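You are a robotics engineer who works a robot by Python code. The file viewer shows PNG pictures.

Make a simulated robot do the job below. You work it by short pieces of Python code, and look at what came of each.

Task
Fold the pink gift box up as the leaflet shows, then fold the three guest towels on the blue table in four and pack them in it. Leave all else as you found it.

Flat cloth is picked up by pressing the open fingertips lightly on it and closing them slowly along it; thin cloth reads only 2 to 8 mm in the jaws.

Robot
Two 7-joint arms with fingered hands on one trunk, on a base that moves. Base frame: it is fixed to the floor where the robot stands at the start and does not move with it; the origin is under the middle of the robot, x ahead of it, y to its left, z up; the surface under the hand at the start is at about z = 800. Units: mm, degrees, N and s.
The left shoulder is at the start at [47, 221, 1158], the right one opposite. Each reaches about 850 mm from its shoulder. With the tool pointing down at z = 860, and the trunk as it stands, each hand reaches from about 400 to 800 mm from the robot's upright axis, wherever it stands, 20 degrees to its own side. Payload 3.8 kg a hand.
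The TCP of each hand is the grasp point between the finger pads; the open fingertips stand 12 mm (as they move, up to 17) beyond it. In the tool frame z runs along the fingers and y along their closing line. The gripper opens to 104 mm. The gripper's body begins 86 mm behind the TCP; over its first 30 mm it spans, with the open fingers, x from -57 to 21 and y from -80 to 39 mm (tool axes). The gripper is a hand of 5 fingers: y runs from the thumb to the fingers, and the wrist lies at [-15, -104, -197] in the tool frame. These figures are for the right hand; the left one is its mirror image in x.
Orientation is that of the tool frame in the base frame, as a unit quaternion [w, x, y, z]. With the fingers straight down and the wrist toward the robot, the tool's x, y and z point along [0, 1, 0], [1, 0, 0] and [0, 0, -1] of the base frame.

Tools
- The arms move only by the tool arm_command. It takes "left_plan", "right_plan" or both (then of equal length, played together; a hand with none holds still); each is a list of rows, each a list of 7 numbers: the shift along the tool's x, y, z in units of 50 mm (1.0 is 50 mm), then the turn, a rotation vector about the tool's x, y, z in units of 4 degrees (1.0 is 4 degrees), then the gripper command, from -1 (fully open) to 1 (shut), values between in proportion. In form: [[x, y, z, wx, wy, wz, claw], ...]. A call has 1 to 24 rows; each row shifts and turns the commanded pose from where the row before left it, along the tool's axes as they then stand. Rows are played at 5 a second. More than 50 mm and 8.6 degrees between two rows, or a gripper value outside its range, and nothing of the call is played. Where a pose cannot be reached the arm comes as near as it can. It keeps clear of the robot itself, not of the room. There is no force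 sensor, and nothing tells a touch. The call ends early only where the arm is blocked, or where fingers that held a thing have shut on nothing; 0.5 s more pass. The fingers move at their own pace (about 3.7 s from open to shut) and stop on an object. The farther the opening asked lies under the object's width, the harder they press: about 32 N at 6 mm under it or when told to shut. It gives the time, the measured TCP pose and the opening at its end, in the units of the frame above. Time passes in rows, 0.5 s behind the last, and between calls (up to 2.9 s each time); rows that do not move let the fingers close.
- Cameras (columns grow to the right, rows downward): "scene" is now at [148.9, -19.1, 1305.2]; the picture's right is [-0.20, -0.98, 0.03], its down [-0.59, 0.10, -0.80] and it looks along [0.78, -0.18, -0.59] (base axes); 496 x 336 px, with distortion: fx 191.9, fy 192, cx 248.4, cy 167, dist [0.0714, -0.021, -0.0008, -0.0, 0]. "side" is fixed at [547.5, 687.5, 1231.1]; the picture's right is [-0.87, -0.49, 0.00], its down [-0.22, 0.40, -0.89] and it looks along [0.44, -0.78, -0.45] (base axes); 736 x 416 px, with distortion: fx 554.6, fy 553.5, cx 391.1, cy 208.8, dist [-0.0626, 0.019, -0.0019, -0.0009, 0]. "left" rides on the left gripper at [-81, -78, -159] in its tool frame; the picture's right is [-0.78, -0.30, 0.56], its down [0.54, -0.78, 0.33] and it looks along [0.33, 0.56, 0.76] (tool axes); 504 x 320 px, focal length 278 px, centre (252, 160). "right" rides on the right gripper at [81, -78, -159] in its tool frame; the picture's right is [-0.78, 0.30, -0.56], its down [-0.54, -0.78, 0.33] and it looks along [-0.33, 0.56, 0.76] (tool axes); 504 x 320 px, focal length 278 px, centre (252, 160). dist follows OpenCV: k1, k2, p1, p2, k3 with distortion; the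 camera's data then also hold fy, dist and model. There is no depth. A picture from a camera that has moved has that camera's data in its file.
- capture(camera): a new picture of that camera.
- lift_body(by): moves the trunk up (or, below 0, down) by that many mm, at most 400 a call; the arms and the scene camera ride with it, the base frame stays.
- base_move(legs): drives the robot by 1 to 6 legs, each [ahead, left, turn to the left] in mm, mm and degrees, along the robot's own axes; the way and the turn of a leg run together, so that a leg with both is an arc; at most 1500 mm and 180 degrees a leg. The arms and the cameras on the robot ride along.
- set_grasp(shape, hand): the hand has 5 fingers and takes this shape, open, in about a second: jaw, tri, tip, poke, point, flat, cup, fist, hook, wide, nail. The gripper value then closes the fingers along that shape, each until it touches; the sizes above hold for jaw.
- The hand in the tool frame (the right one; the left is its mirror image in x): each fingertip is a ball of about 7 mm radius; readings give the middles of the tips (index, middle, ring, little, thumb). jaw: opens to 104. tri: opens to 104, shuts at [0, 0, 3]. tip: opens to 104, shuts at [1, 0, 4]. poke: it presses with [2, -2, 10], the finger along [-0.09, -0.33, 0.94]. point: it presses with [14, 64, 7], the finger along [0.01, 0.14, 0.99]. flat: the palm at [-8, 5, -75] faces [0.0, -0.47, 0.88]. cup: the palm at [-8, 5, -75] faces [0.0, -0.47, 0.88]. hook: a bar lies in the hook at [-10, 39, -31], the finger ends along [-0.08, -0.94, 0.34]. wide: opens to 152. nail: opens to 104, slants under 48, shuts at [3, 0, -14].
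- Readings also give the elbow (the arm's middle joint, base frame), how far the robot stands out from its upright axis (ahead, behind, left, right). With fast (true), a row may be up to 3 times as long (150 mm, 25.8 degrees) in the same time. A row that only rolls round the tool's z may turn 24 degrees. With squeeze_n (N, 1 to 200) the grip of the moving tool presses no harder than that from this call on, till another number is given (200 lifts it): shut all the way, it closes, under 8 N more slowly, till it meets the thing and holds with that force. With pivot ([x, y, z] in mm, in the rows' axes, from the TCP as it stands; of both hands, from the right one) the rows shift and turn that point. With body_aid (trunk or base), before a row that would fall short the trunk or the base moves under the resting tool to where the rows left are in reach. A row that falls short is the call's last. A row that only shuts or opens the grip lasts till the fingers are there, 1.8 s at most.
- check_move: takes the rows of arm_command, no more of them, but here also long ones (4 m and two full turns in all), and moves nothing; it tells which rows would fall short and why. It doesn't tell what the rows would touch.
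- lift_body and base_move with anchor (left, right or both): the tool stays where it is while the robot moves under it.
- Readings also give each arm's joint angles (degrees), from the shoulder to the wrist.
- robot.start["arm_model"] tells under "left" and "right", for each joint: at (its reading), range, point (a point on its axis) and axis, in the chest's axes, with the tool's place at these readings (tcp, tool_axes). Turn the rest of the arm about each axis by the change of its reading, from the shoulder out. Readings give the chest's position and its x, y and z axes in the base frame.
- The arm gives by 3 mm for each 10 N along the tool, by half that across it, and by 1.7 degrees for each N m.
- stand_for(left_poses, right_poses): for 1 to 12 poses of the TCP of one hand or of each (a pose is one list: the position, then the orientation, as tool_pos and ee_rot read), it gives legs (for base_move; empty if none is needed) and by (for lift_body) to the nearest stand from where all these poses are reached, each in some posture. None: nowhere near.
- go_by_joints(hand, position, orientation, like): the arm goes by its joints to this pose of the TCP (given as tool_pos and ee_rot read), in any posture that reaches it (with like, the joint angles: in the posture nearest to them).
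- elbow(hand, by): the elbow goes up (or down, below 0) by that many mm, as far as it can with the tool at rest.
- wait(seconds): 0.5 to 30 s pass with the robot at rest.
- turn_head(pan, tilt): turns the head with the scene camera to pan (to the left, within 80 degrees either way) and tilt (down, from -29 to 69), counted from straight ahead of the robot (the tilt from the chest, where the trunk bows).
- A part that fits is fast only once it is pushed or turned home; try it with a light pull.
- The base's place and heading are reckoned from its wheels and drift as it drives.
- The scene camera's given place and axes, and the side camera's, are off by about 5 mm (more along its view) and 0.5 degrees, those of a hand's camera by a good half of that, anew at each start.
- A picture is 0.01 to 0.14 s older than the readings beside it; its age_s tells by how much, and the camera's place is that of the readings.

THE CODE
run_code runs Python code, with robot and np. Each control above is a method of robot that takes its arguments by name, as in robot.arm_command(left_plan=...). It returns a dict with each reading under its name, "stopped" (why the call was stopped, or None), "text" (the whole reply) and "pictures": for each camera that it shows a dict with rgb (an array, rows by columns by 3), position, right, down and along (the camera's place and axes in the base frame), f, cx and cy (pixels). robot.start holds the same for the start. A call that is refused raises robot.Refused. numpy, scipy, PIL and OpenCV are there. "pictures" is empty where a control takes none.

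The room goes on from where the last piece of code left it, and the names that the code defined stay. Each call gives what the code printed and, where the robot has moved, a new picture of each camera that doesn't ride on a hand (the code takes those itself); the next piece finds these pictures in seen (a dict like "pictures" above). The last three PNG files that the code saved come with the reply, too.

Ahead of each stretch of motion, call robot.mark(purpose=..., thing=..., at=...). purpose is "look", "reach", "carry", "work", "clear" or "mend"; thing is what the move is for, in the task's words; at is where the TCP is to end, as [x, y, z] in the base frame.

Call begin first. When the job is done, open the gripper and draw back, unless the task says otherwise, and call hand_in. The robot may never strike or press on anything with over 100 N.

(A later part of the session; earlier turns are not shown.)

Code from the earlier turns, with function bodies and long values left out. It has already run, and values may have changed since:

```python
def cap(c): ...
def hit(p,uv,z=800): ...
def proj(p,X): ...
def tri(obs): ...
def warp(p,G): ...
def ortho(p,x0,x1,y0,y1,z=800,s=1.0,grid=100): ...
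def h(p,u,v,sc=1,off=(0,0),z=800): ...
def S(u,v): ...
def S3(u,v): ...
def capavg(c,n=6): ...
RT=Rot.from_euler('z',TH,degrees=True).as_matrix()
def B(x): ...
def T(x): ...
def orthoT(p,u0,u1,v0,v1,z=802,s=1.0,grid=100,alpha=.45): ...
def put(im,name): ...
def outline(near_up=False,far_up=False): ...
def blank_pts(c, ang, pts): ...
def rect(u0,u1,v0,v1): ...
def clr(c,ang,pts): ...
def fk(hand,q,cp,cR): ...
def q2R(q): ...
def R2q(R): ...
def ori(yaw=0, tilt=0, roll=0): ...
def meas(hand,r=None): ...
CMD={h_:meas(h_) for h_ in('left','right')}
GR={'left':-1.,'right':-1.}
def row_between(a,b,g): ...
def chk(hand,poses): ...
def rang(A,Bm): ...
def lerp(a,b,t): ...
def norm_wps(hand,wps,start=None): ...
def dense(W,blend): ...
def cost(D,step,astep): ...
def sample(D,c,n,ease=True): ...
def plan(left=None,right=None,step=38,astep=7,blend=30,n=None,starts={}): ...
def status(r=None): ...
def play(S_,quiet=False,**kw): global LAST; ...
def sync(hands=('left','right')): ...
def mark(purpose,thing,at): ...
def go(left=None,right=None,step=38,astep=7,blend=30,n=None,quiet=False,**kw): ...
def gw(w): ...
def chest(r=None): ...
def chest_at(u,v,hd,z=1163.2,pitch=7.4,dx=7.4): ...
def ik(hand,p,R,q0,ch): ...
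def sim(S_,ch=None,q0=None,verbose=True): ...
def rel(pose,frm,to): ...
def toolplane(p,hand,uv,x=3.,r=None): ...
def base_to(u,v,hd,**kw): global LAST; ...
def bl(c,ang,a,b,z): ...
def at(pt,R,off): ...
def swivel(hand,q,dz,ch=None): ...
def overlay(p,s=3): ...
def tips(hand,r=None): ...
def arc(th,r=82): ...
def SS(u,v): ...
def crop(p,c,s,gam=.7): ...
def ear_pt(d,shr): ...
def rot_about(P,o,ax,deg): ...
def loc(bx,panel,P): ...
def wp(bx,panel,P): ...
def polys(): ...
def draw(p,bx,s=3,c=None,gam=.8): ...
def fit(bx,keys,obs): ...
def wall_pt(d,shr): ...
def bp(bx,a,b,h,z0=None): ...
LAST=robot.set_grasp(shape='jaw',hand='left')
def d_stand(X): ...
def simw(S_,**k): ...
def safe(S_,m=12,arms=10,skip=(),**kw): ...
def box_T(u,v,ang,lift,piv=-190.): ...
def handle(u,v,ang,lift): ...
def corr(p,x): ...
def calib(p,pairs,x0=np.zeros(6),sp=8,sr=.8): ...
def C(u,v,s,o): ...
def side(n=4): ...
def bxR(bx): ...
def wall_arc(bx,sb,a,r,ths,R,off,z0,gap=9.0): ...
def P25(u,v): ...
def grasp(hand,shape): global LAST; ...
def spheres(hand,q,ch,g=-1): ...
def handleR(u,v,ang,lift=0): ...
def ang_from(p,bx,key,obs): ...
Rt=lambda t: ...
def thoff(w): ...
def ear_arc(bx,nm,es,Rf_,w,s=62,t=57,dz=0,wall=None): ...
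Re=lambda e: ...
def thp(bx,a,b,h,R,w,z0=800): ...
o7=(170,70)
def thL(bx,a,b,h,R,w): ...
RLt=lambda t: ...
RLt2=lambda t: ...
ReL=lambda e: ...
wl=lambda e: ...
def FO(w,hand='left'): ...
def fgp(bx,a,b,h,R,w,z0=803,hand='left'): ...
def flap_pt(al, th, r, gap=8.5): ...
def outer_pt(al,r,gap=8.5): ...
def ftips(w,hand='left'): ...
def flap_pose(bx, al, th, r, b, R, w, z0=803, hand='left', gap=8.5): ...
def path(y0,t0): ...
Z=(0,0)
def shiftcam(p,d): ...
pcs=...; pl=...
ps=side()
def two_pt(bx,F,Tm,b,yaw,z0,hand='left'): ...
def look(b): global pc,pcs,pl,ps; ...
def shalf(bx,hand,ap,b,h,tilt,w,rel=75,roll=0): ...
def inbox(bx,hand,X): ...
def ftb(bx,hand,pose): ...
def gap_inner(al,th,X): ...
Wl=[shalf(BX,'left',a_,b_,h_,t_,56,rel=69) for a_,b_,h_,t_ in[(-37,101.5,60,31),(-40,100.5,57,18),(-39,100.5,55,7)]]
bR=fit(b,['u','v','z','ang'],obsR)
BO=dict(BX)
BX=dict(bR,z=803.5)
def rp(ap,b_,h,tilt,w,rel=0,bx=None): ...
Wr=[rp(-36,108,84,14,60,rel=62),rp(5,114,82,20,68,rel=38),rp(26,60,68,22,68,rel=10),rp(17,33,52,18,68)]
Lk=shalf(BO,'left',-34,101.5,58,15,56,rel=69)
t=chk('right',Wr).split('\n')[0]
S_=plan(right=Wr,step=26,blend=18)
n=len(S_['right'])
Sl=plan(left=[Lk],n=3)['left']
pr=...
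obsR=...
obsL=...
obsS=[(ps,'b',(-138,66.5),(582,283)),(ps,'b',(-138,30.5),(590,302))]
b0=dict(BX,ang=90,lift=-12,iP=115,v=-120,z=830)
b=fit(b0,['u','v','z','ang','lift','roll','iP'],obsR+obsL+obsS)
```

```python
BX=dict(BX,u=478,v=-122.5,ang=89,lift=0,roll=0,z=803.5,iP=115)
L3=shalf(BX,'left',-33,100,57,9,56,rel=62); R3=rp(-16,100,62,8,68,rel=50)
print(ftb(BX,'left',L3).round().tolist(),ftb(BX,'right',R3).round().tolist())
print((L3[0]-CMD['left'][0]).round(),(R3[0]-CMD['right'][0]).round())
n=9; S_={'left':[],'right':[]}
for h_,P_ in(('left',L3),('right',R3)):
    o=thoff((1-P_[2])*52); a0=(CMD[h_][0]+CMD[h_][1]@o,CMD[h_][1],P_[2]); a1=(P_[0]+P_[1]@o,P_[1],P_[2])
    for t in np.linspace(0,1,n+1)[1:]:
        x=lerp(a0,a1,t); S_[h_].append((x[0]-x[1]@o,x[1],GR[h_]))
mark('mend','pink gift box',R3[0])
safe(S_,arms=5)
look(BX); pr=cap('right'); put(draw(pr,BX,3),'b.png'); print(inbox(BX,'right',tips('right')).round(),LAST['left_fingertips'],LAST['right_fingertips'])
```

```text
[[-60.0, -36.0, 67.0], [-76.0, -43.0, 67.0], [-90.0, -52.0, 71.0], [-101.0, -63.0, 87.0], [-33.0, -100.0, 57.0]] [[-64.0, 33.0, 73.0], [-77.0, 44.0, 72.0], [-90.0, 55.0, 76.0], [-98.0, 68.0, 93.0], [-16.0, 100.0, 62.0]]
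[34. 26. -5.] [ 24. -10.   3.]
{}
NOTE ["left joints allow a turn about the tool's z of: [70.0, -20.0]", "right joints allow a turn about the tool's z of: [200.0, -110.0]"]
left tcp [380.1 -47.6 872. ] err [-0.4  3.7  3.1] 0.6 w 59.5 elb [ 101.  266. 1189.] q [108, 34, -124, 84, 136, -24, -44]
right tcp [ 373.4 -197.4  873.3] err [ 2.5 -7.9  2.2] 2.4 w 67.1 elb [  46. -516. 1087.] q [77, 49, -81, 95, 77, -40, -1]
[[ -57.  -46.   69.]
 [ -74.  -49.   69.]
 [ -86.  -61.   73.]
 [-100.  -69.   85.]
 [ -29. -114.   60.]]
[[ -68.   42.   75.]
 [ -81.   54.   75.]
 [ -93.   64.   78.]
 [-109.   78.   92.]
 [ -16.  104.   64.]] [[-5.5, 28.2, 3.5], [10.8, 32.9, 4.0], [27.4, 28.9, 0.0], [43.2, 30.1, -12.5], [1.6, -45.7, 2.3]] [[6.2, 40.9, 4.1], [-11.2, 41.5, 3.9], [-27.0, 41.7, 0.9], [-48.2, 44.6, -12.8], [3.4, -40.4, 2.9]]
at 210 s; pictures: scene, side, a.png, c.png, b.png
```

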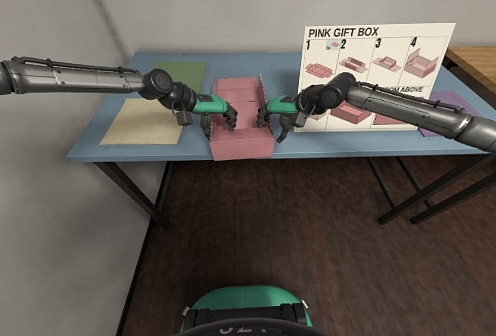

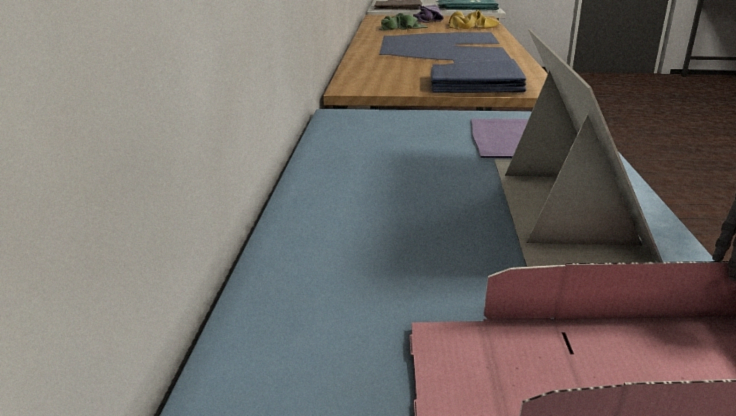

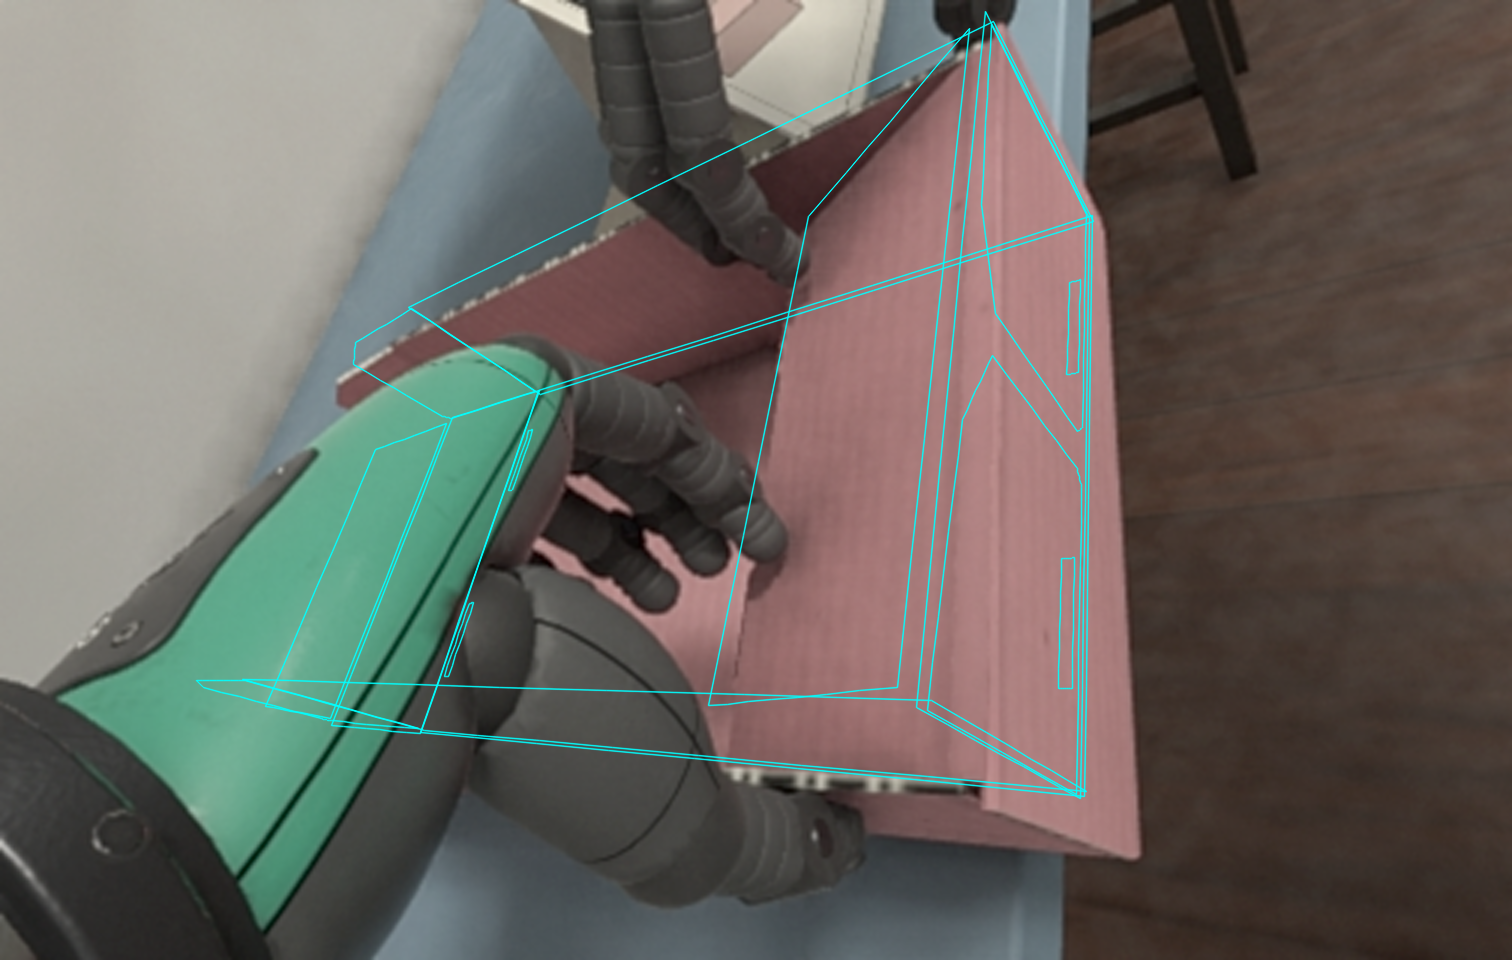

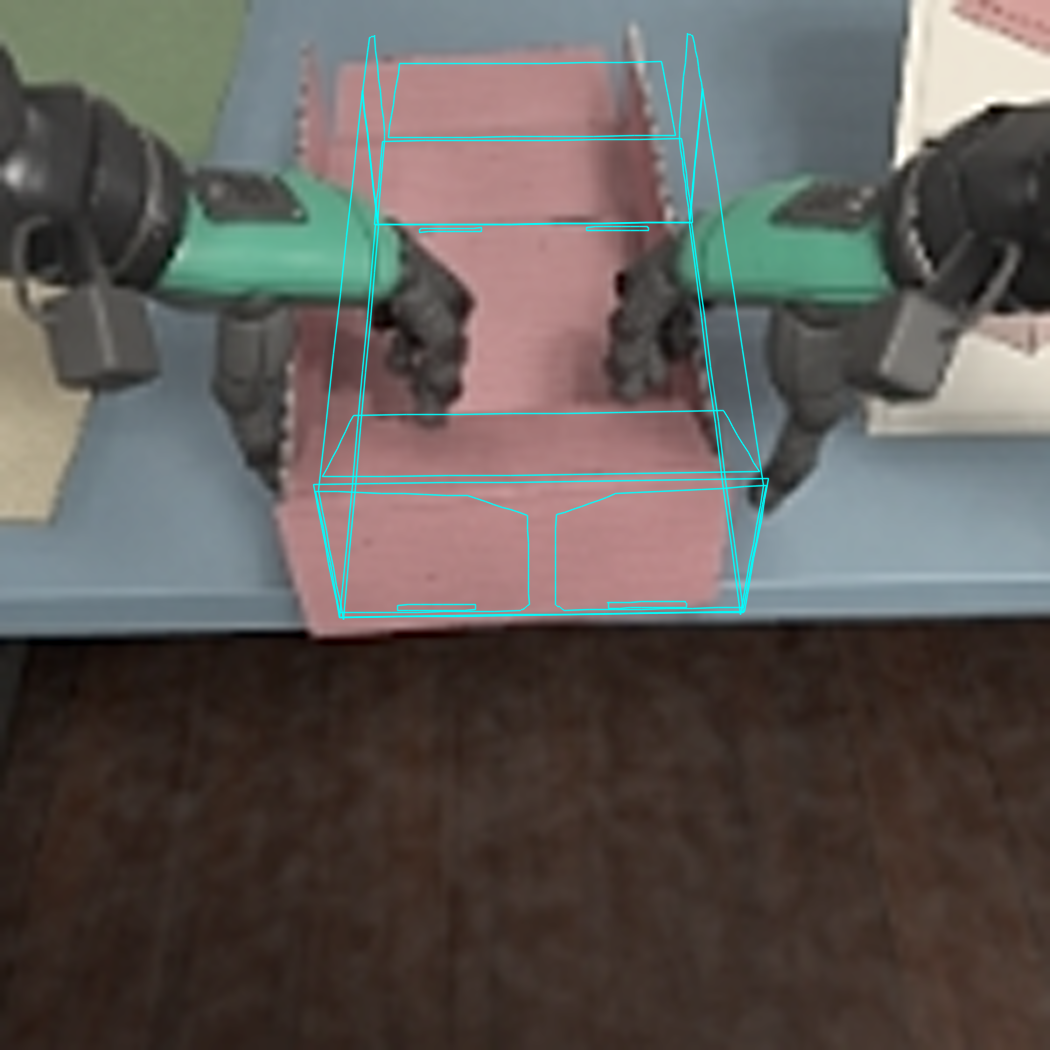

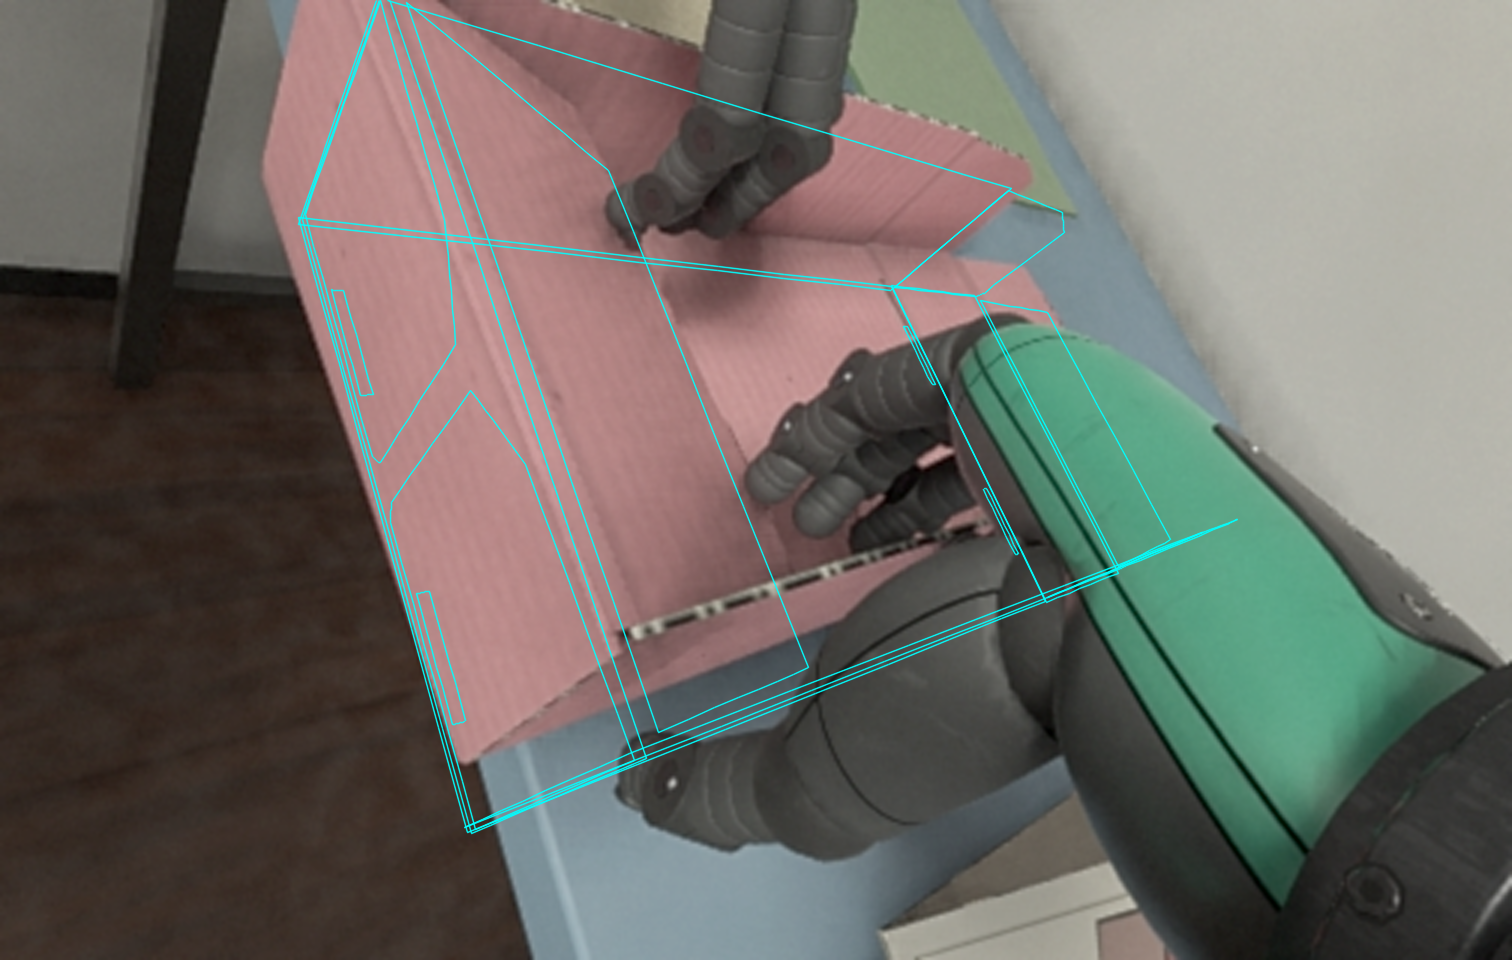

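```python
obsR=[(pr,'b',(148,93,-3),C(463,764,3,Z)),(pr,'oP',(231,93,-3),C(613,655,3,Z)),(pr,'b',(148,-93,-3),C(262,172,3,Z)),(pr,'iP',(321,-86,-3),C(572,103,3,Z)),(pr,'b',(-138,-66.5),C(878,283,3,Z))]
obsL=[(pl,'b',(148,-93,-3),C(1140,857,3,Z)),(pl,'b',(148,93,-3),C(1105,222,3,Z)),(pl,'oP',(231,93,-3),C(1003,25,3,Z)),(pl,'oP',(231,-93,-3),C(997,812,3,Z)),(pl,'iP',(321,-66.5,-3),C(737,680,3,Z))]
bR=fit(dict(BX,iP=118),['u','v','z','ang','iP'],obsR[:4]); bL=fit(dict(BX,iP=118),['u','v','z','ang','iP'],obsL)
put(draw(pl,bL,2),'a.png'); put(draw(pr,bR,2),'b.png')
for h_,b in(('left',bL),('right',bR)): X=inbox(b,h_,tips(h_)); print(h_,X.round().tolist(),gap_inner(90,b['iP'],X[:2]),wp(b,'b',(148,0)).round(1))
```

```text
{'u': 477.7, 'v': -94.0, 'z': 802.6, 'ang': 92.6, 'iP': 115.2} res px [3.7 0.7 1.2 1.3]
{'u': 469.7, 'v': -103.7, 'z': 806.9, 'ang': 91.6, 'iP': 116.9} res px [0.5 5.  1.2 9.5 2.6]
left [[-67.0, -31.0, 69.0], [-84.0, -33.0, 69.0], [-97.0, -45.0, 73.0], [-111.0, -52.0, 85.0], [-42.0, -100.0, 60.0]] (array([ 2.8, 10.6]), array([62., 77.])) [ 321.8 -107.8  806.9]
right [[-64.0, 66.0, 75.0], [-77.0, 78.0, 75.0], [-88.0, 89.0, 78.0], [-103.0, 104.0, 92.0], [-8.0, 124.0, 64.0]] (array([ 4.6, 10.2]), array([57., 69.])) [ 329.9 -100.7  802.6]
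at 210 s; pictures: a.png, b.png
```

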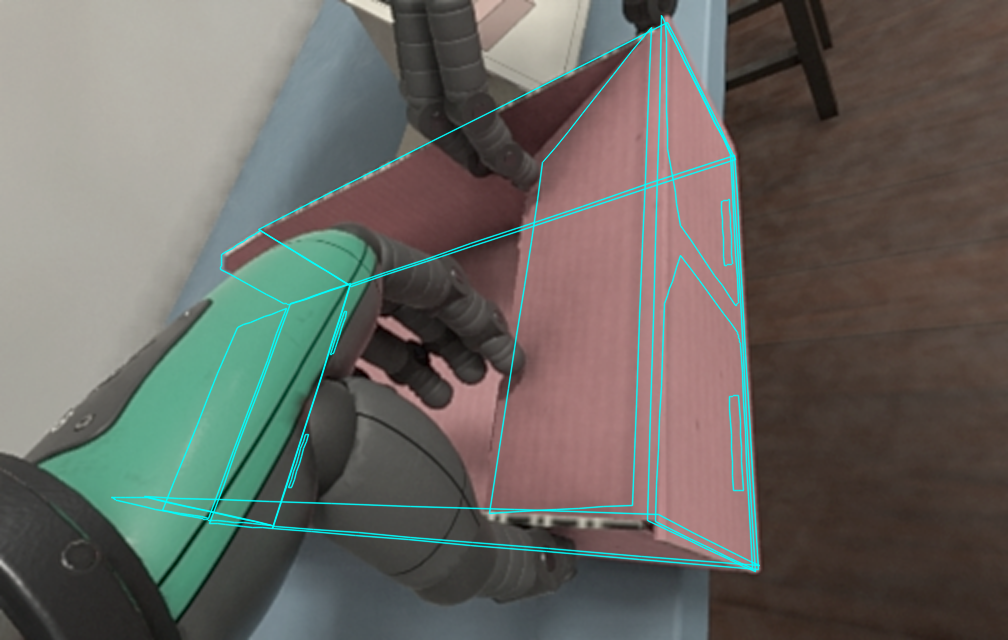

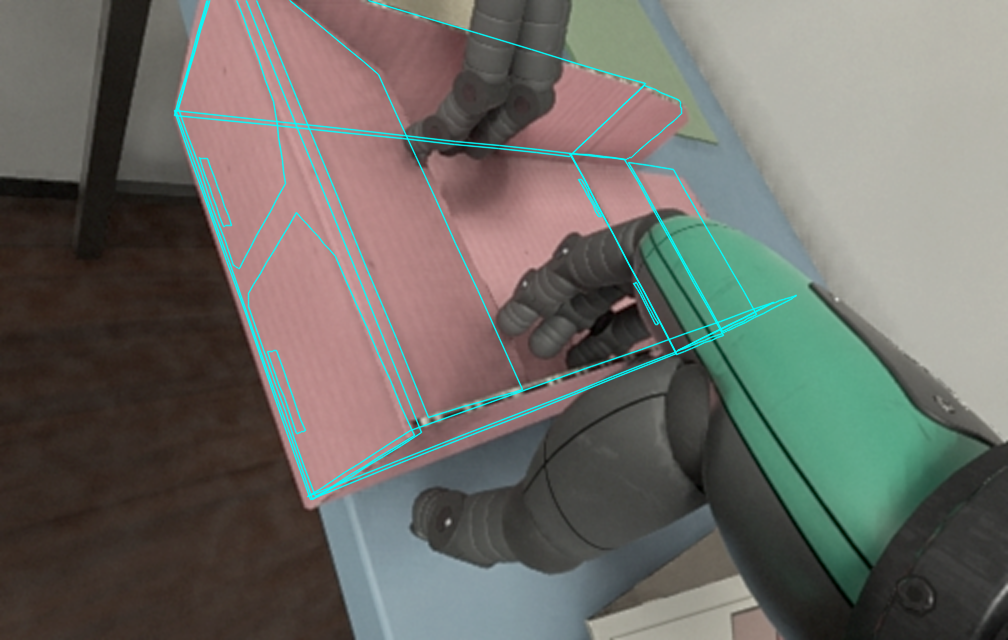

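```python
def campose(hand):
    p=cap(hand); sx=1 if hand=='right' else -1
    Mc=RT.T@np.array([p['right'],p['down'],p['along']]).T
    if hand not in CAMR:
        r=robot.start; pp=r['pictures'][hand] if hand in r.get('pictures',{}) else None
    return p,T(p['position']),Mc
CAMR={}
r=robot.capture(camera='right'); print(r['text'][:600])
print(list(r.keys()))
pr=cap('right'); pl=cap('left')
for h_,p_ in(('left',pl),('right',pr)):
    sx=1 if h_=='right' else -1
    print(h_,T(p_['position']).round(1),'cmd',(CMD[h_][0]+CMD[h_][1]@[81*sx,-78,-159]).round(1),'last',(meas(h_)[0]+meas(h_)[1]@[81*sx,-78,-159]).round(1))
put(crop(pr,(200,100,420,290),5),'b.png'); put(crop(pl,(170,0,400,130),5),'a.png'); ps=side(); put(crop(ps,(600,200,736,330),7),'c.png')
```

```text
taken
['stopped', 'text', 'taken', 'pictures']
left [ 262.2    5.9 1017.7] cmd [ 262.     2.8 1013.7] last [ 262.1    4.7 1017.8]
right [ 245.9 -213.5 1019.9] cmd [ 244.6 -211.4 1017.7] last [ 245.5 -214.4 1019.1]
at 210 s; pictures: b.png, a.png, c.png
```

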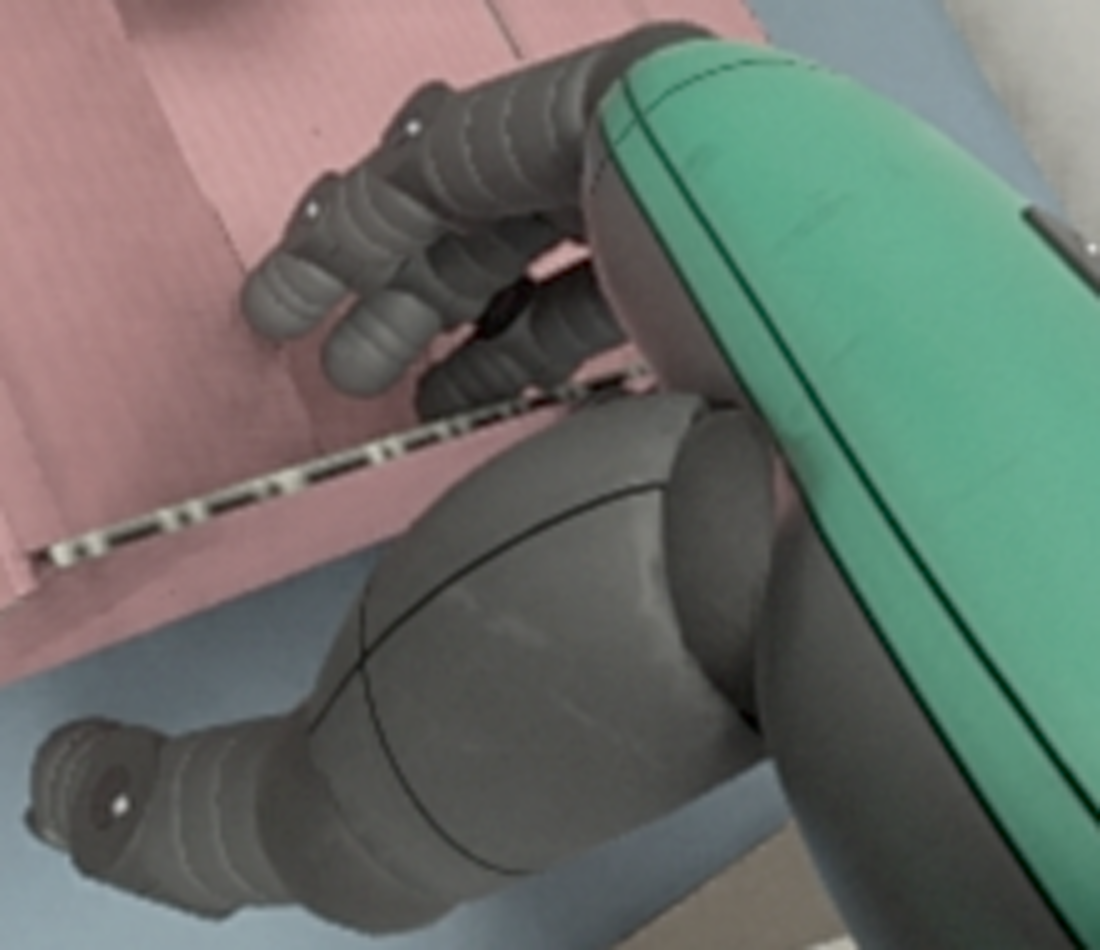

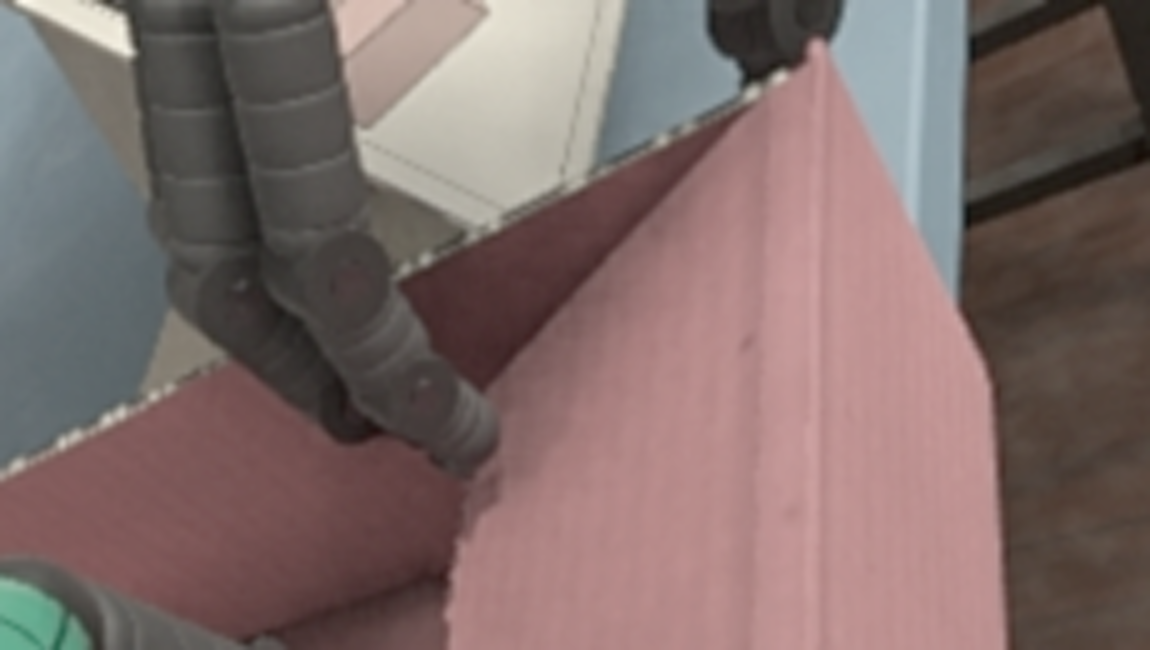

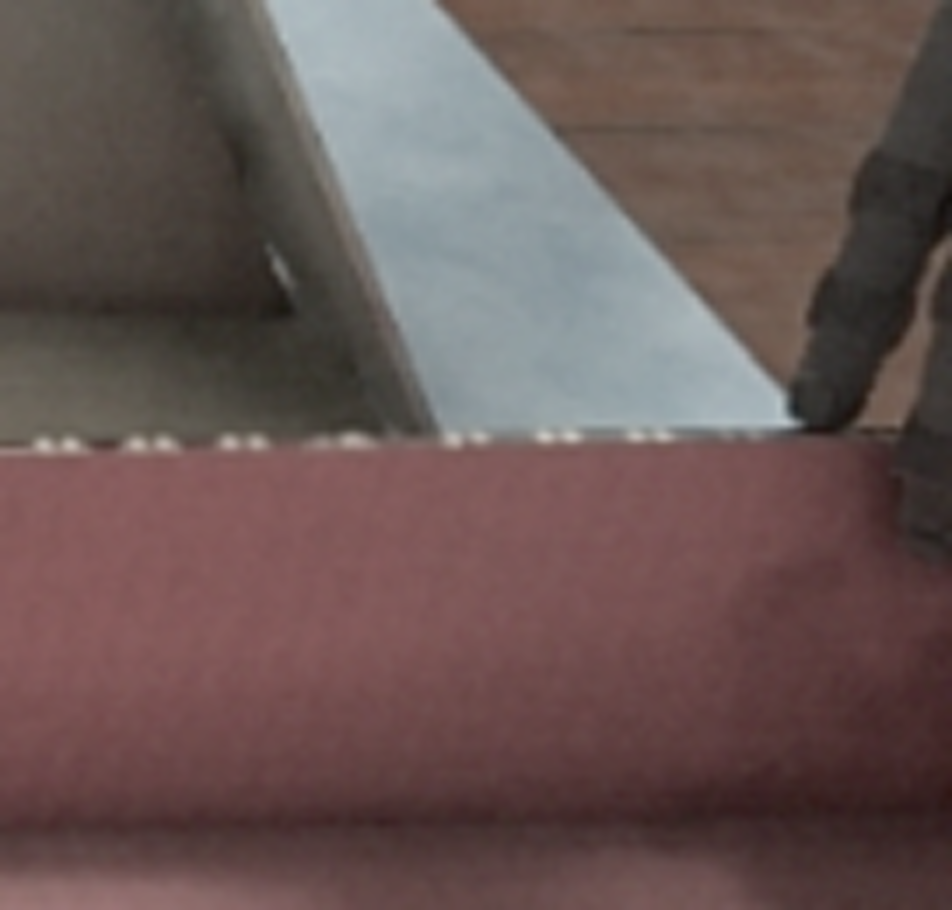

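```python
BR_=dict(BX,u=475,v=-97.5,ang=92.5,iP=116); BL_=dict(BX,u=469,v=-101,ang=92.3,iP=116); BX=BR_
L4=shalf(BL_,'left',-37,101,60,9,56,rel=63)
print((L4[0]-CMD['left'][0]).round(), ftb(BL_,'left',L4).round().tolist())
p,R=CMD['right']
R4=(p+[2,-8,30],R,GR['right'])
mark('mend','pink gift box',R4[0])
safe(plan(left=[L4],right=[R4],n=5),arms=5)
Wr=[rp(22,112,100,15,68,rel=30),rp(36,45,88,20,68,rel=3)]
for w_ in Wr: print(ftb(BX,'right',w_).round().tolist())
mark('reach','pink gift box, near end wall',Wr[-1][0])
safe(plan(right=Wr,step=30,blend=20),arms=5)
look(BL_); pr=cap('right'); put(draw(pr,BX,3),'b.png'); print(inbox(BX,'right',tips('right')).round(),LAST['left_fingertips'],LAST['right_fingertips'])
```

```text
[-10.  17.   3.] [[-63.0, -36.0, 70.0], [-79.0, -44.0, 70.0], [-94.0, -52.0, 74.0], [-104.0, -63.0, 90.0], [-37.0, -101.0, 60.0]]
{}
NOTE ["left joints allow a turn about the tool's z of: [90.0, -10.0]", "right joints allow a turn about the tool's z of: [180.0, -110.0]", 'stopped in row 5 (left hand): the held thing left the tool; the commanded pose is now the measured one']
STOPPED stopped in row 5 (left hand): the held thing left the tool; the commanded pose is now the measured one
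left tcp [371.1 -34.9 873.2] err [ 0.2 -0.3  1.3] 0.1 w 54.3 elb [  90.  285. 1187.] q [108, 38, -122, 88, 128, -22, -37]
right tcp [ 372.7 -197.2  901.8] err [-0.2  0.4  0.7] 0.5 w 67.6 elb [  47. -518. 1097.] q [79, 49, -79, 96, 82, -44, -5]
[[-44.0, 67.0, 121.0], [-53.0, 81.0, 120.0], [-61.0, 96.0, 124.0], [-62.0, 112.0, 140.0], [22.0, 112.0, 100.0]]
[[-41.0, 35.0, 116.0], [-43.0, 52.0, 115.0], [-42.0, 69.0, 119.0], [-35.0, 84.0, 134.0], [36.0, 45.0, 88.0]]
{}
NOTE ["right joints allow a turn about the tool's z of: [100.0, -230.0]"]
left tcp [370.9 -34.9 873.3] err [-0.2  0.   0.1] 0.0 w 56.2 elb [  91.  284. 1187.] q [108, 38, -122, 88, 128, -22, -37]
right tcp [ 330.8 -146.3  905.6] err [-0.   0.6  0.2] 0.2 w 68.0 elb [  53. -485. 1043.] q [67, 41, -77, 119, 12, -75, 75]
[[ -63.  -36.   72.]
 [ -79.  -44.   71.]
 [ -93.  -50.   75.]
 [-106.  -58.   88.]
 [ -36. -101.   61.]]
[[-41.  34. 115.]
 [-43.  52. 116.]
 [-41.  68. 119.]
 [-41.  85. 132.]
 [ 36.  44.  88.]] [[-6.0, 34.8, 3.3], [11.7, 35.0, 4.3], [26.9, 36.0, 0.3], [42.3, 37.9, -11.8], [-0.8, -36.6, 3.4]] [[6.2, 40.9, 4.1], [-11.2, 41.5, 3.9], [-27.5, 40.5, -0.2], [-44.0, 43.7, -12.6], [0.1, -41.4, 3.6]]
at 214 s; pictures: scene, side, a.png, c.png, b.png
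```

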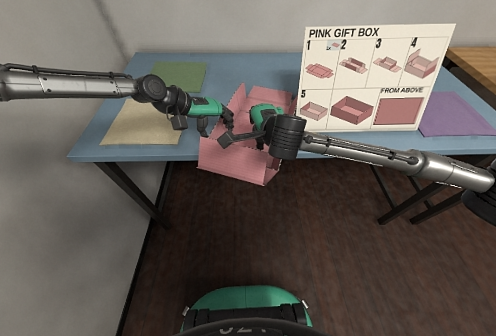

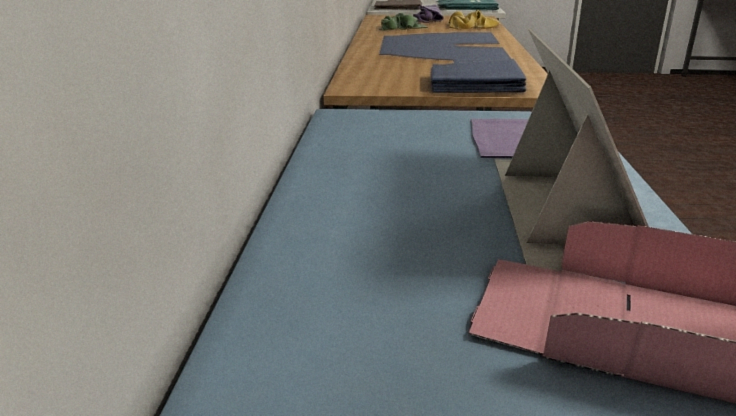

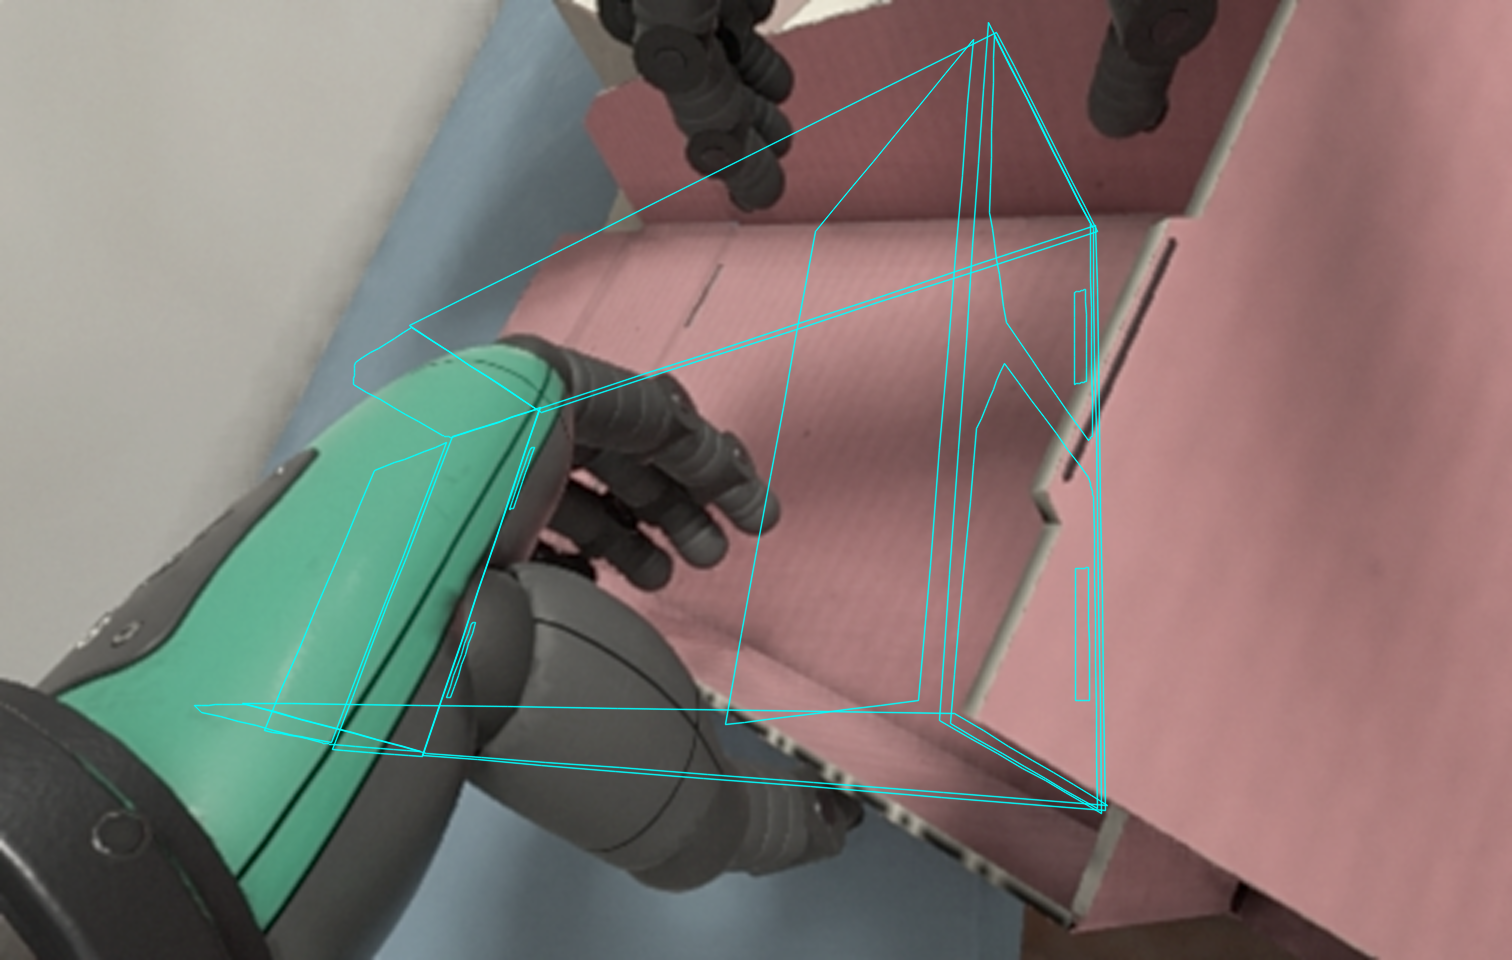

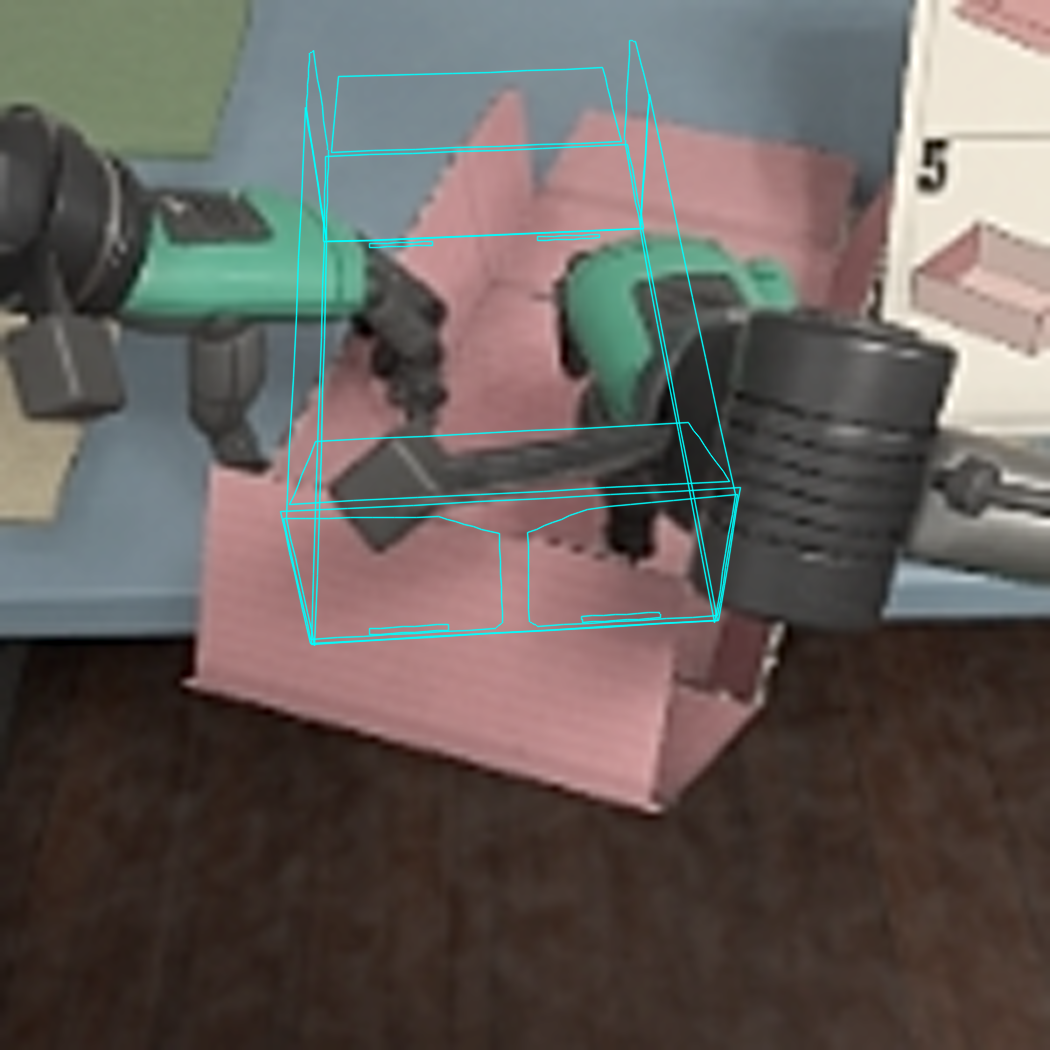

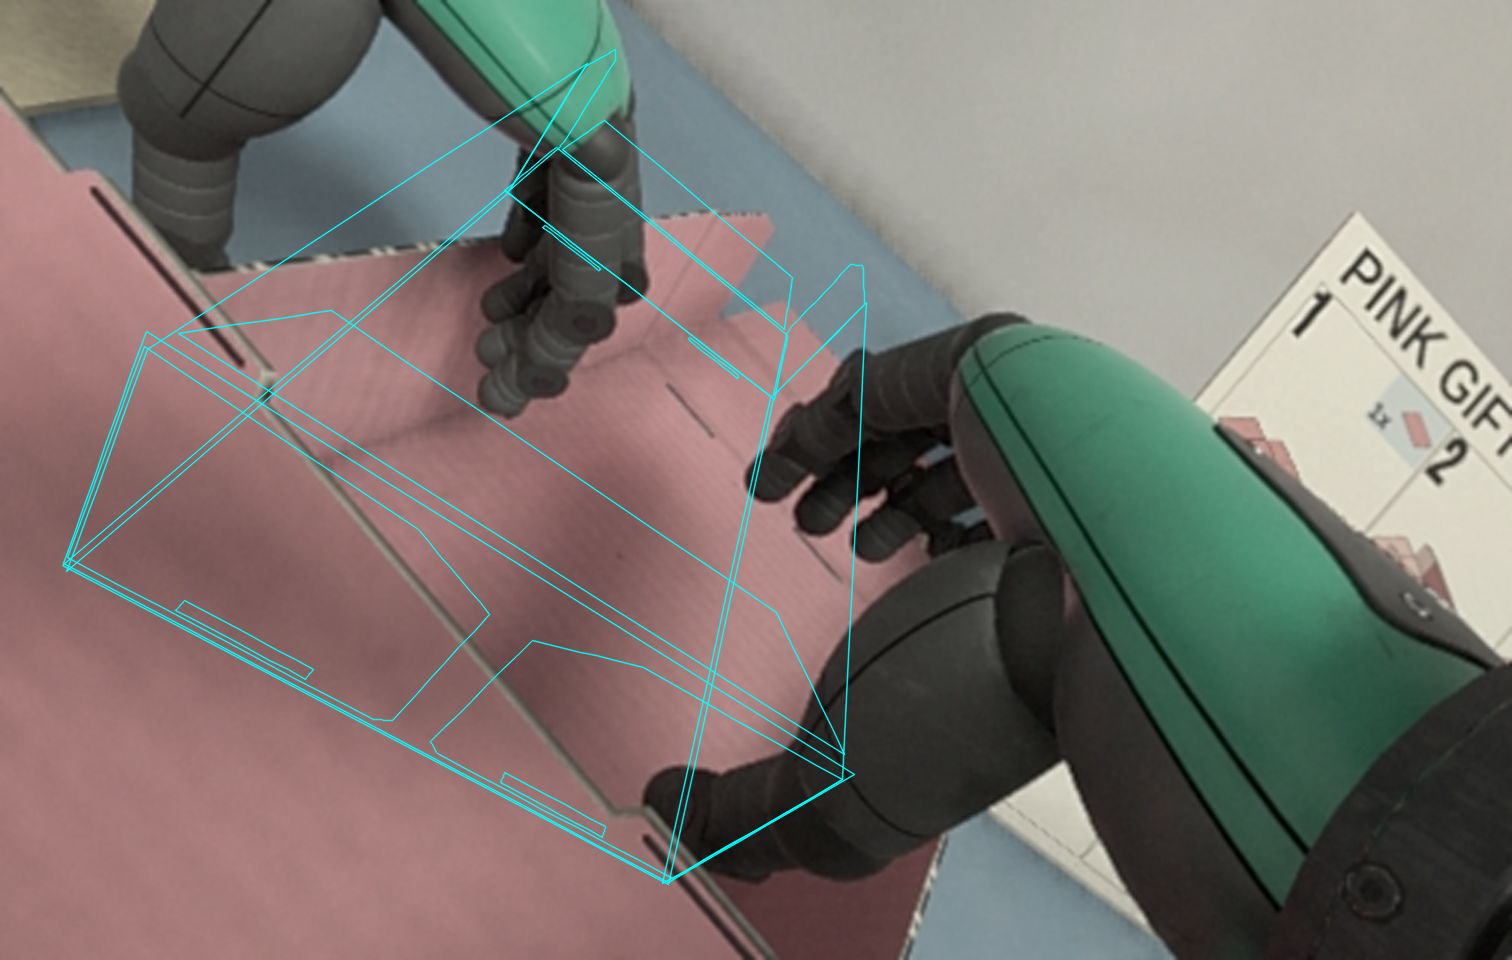

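```python
_play=play
def play(S_,quiet=False,**kw):
    ok=_play(S_,quiet,**kw)
    if not ok: raise RuntimeError('stopped')
    return ok
obsR=[(pr,'b',(-138,-66.5),C(668,385,3,Z)),(pr,'b',(-138,-30.5),C(713,437,3,Z)),(pr,'b',(-138,30.5),C(795,528,3,Z)),(pr,'b',(-138,66.5),C(842,580,3,Z)),(pr,'iP',(321,-66.5,-3),C(66,172,3,Z)),(pr,'iP',(321,-30.5,-3),C(262,402,3,Z)),(pr,'iP',(321,30.5,-3),C(612,812,3,Z))]
obsL=[(pl,'b',(-138,66.5),C(720,264,3,Z)),(pl,'b',(-138,30.5),C(687,327,3,Z)),(pl,'wM',(143,-175,-1.5),C(1075,925,3,Z)),(pl,'iP',(321,-86,-3),C(975,718,3,Z))]
obsS=[(ps,'b',(-138,66.5),(628,294)),(ps,'b',(-138,30.5),(629,310))]
obsC=[(pcs,'iP',(321,-86,-1.5),C(212,462,7,o7)),(pcs,'oP',(231,-93,-1.5),C(183,682,7,o7)),(pcs,'oP',(231,93,-1.5),C(660,812,7,o7)),(pcs,'wP',(143,175,-1.5),C(762,703,7,o7))]
b0=dict(BX,u=420,v=-140,ang=68,oP=55,iP=70,wP=76,wM=76,ePP=88,eMP=88)
b=fit(b0,['u','v','z','ang','lift','roll','oP','iP','wP','wM'],obsR+obsL+obsS+obsC)
put(draw(pr,b,2),'a.png'); put(draw(pcs,b,7,(170,70,320,220)),'b.png'); put(draw(ps,b,4,(440,180,736,416)),'c.png')
print(wp(b,'b',[(148,92,-3),(148,-92,-3),(-143,92,-3),(-143,-92,-3)]).round(),wp(b,'ePM',[(-143,175),(-205,170),(-230,158),(-230,97)]).round())
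for h_ in('left','right'): print(h_,((tips(h_)-[b['u'],b['v'],b['z']])@bxR(b).T+[-148,0,3]).round().tolist())
```

```text
{'u': 402.3, 'v': -135.5, 'z': 801.5, 'ang': 70.1, 'lift': -2.8, 'roll': 0.7, 'oP': 63.8, 'iP': 54.0, 'wP': 71.3, 'wM': 82.5} res px [ 2.3  1.3  1.2  1.   3.8  2.1  0.8  4.3  4.7  0.8 14.2  2.3  1.5  1.2
  2.6  2.8  1.3]
[[ 232. -172.  792.]
 [ 295.    1.  790.]
 [ 505. -271.  807.]
 [ 568.  -98.  804.]] [[ 493. -293.  887.]
 [ 552. -312.  885.]
 [ 578. -317.  875.]
 [ 587. -301.  817.]]
left [[-110.0, -56.0, 80.0], [-122.0, -69.0, 78.0], [-133.0, -80.0, 82.0], [-143.0, -92.0, 94.0], [-60.0, -106.0, 71.0]]
right [[-123.0, 13.0, 118.0], [-131.0, 29.0, 118.0], [-136.0, 45.0, 121.0], [-143.0, 60.0, 134.0], [-55.0, 52.0, 94.0]]
at 214 s; pictures: a.png, b.png, c.png
```

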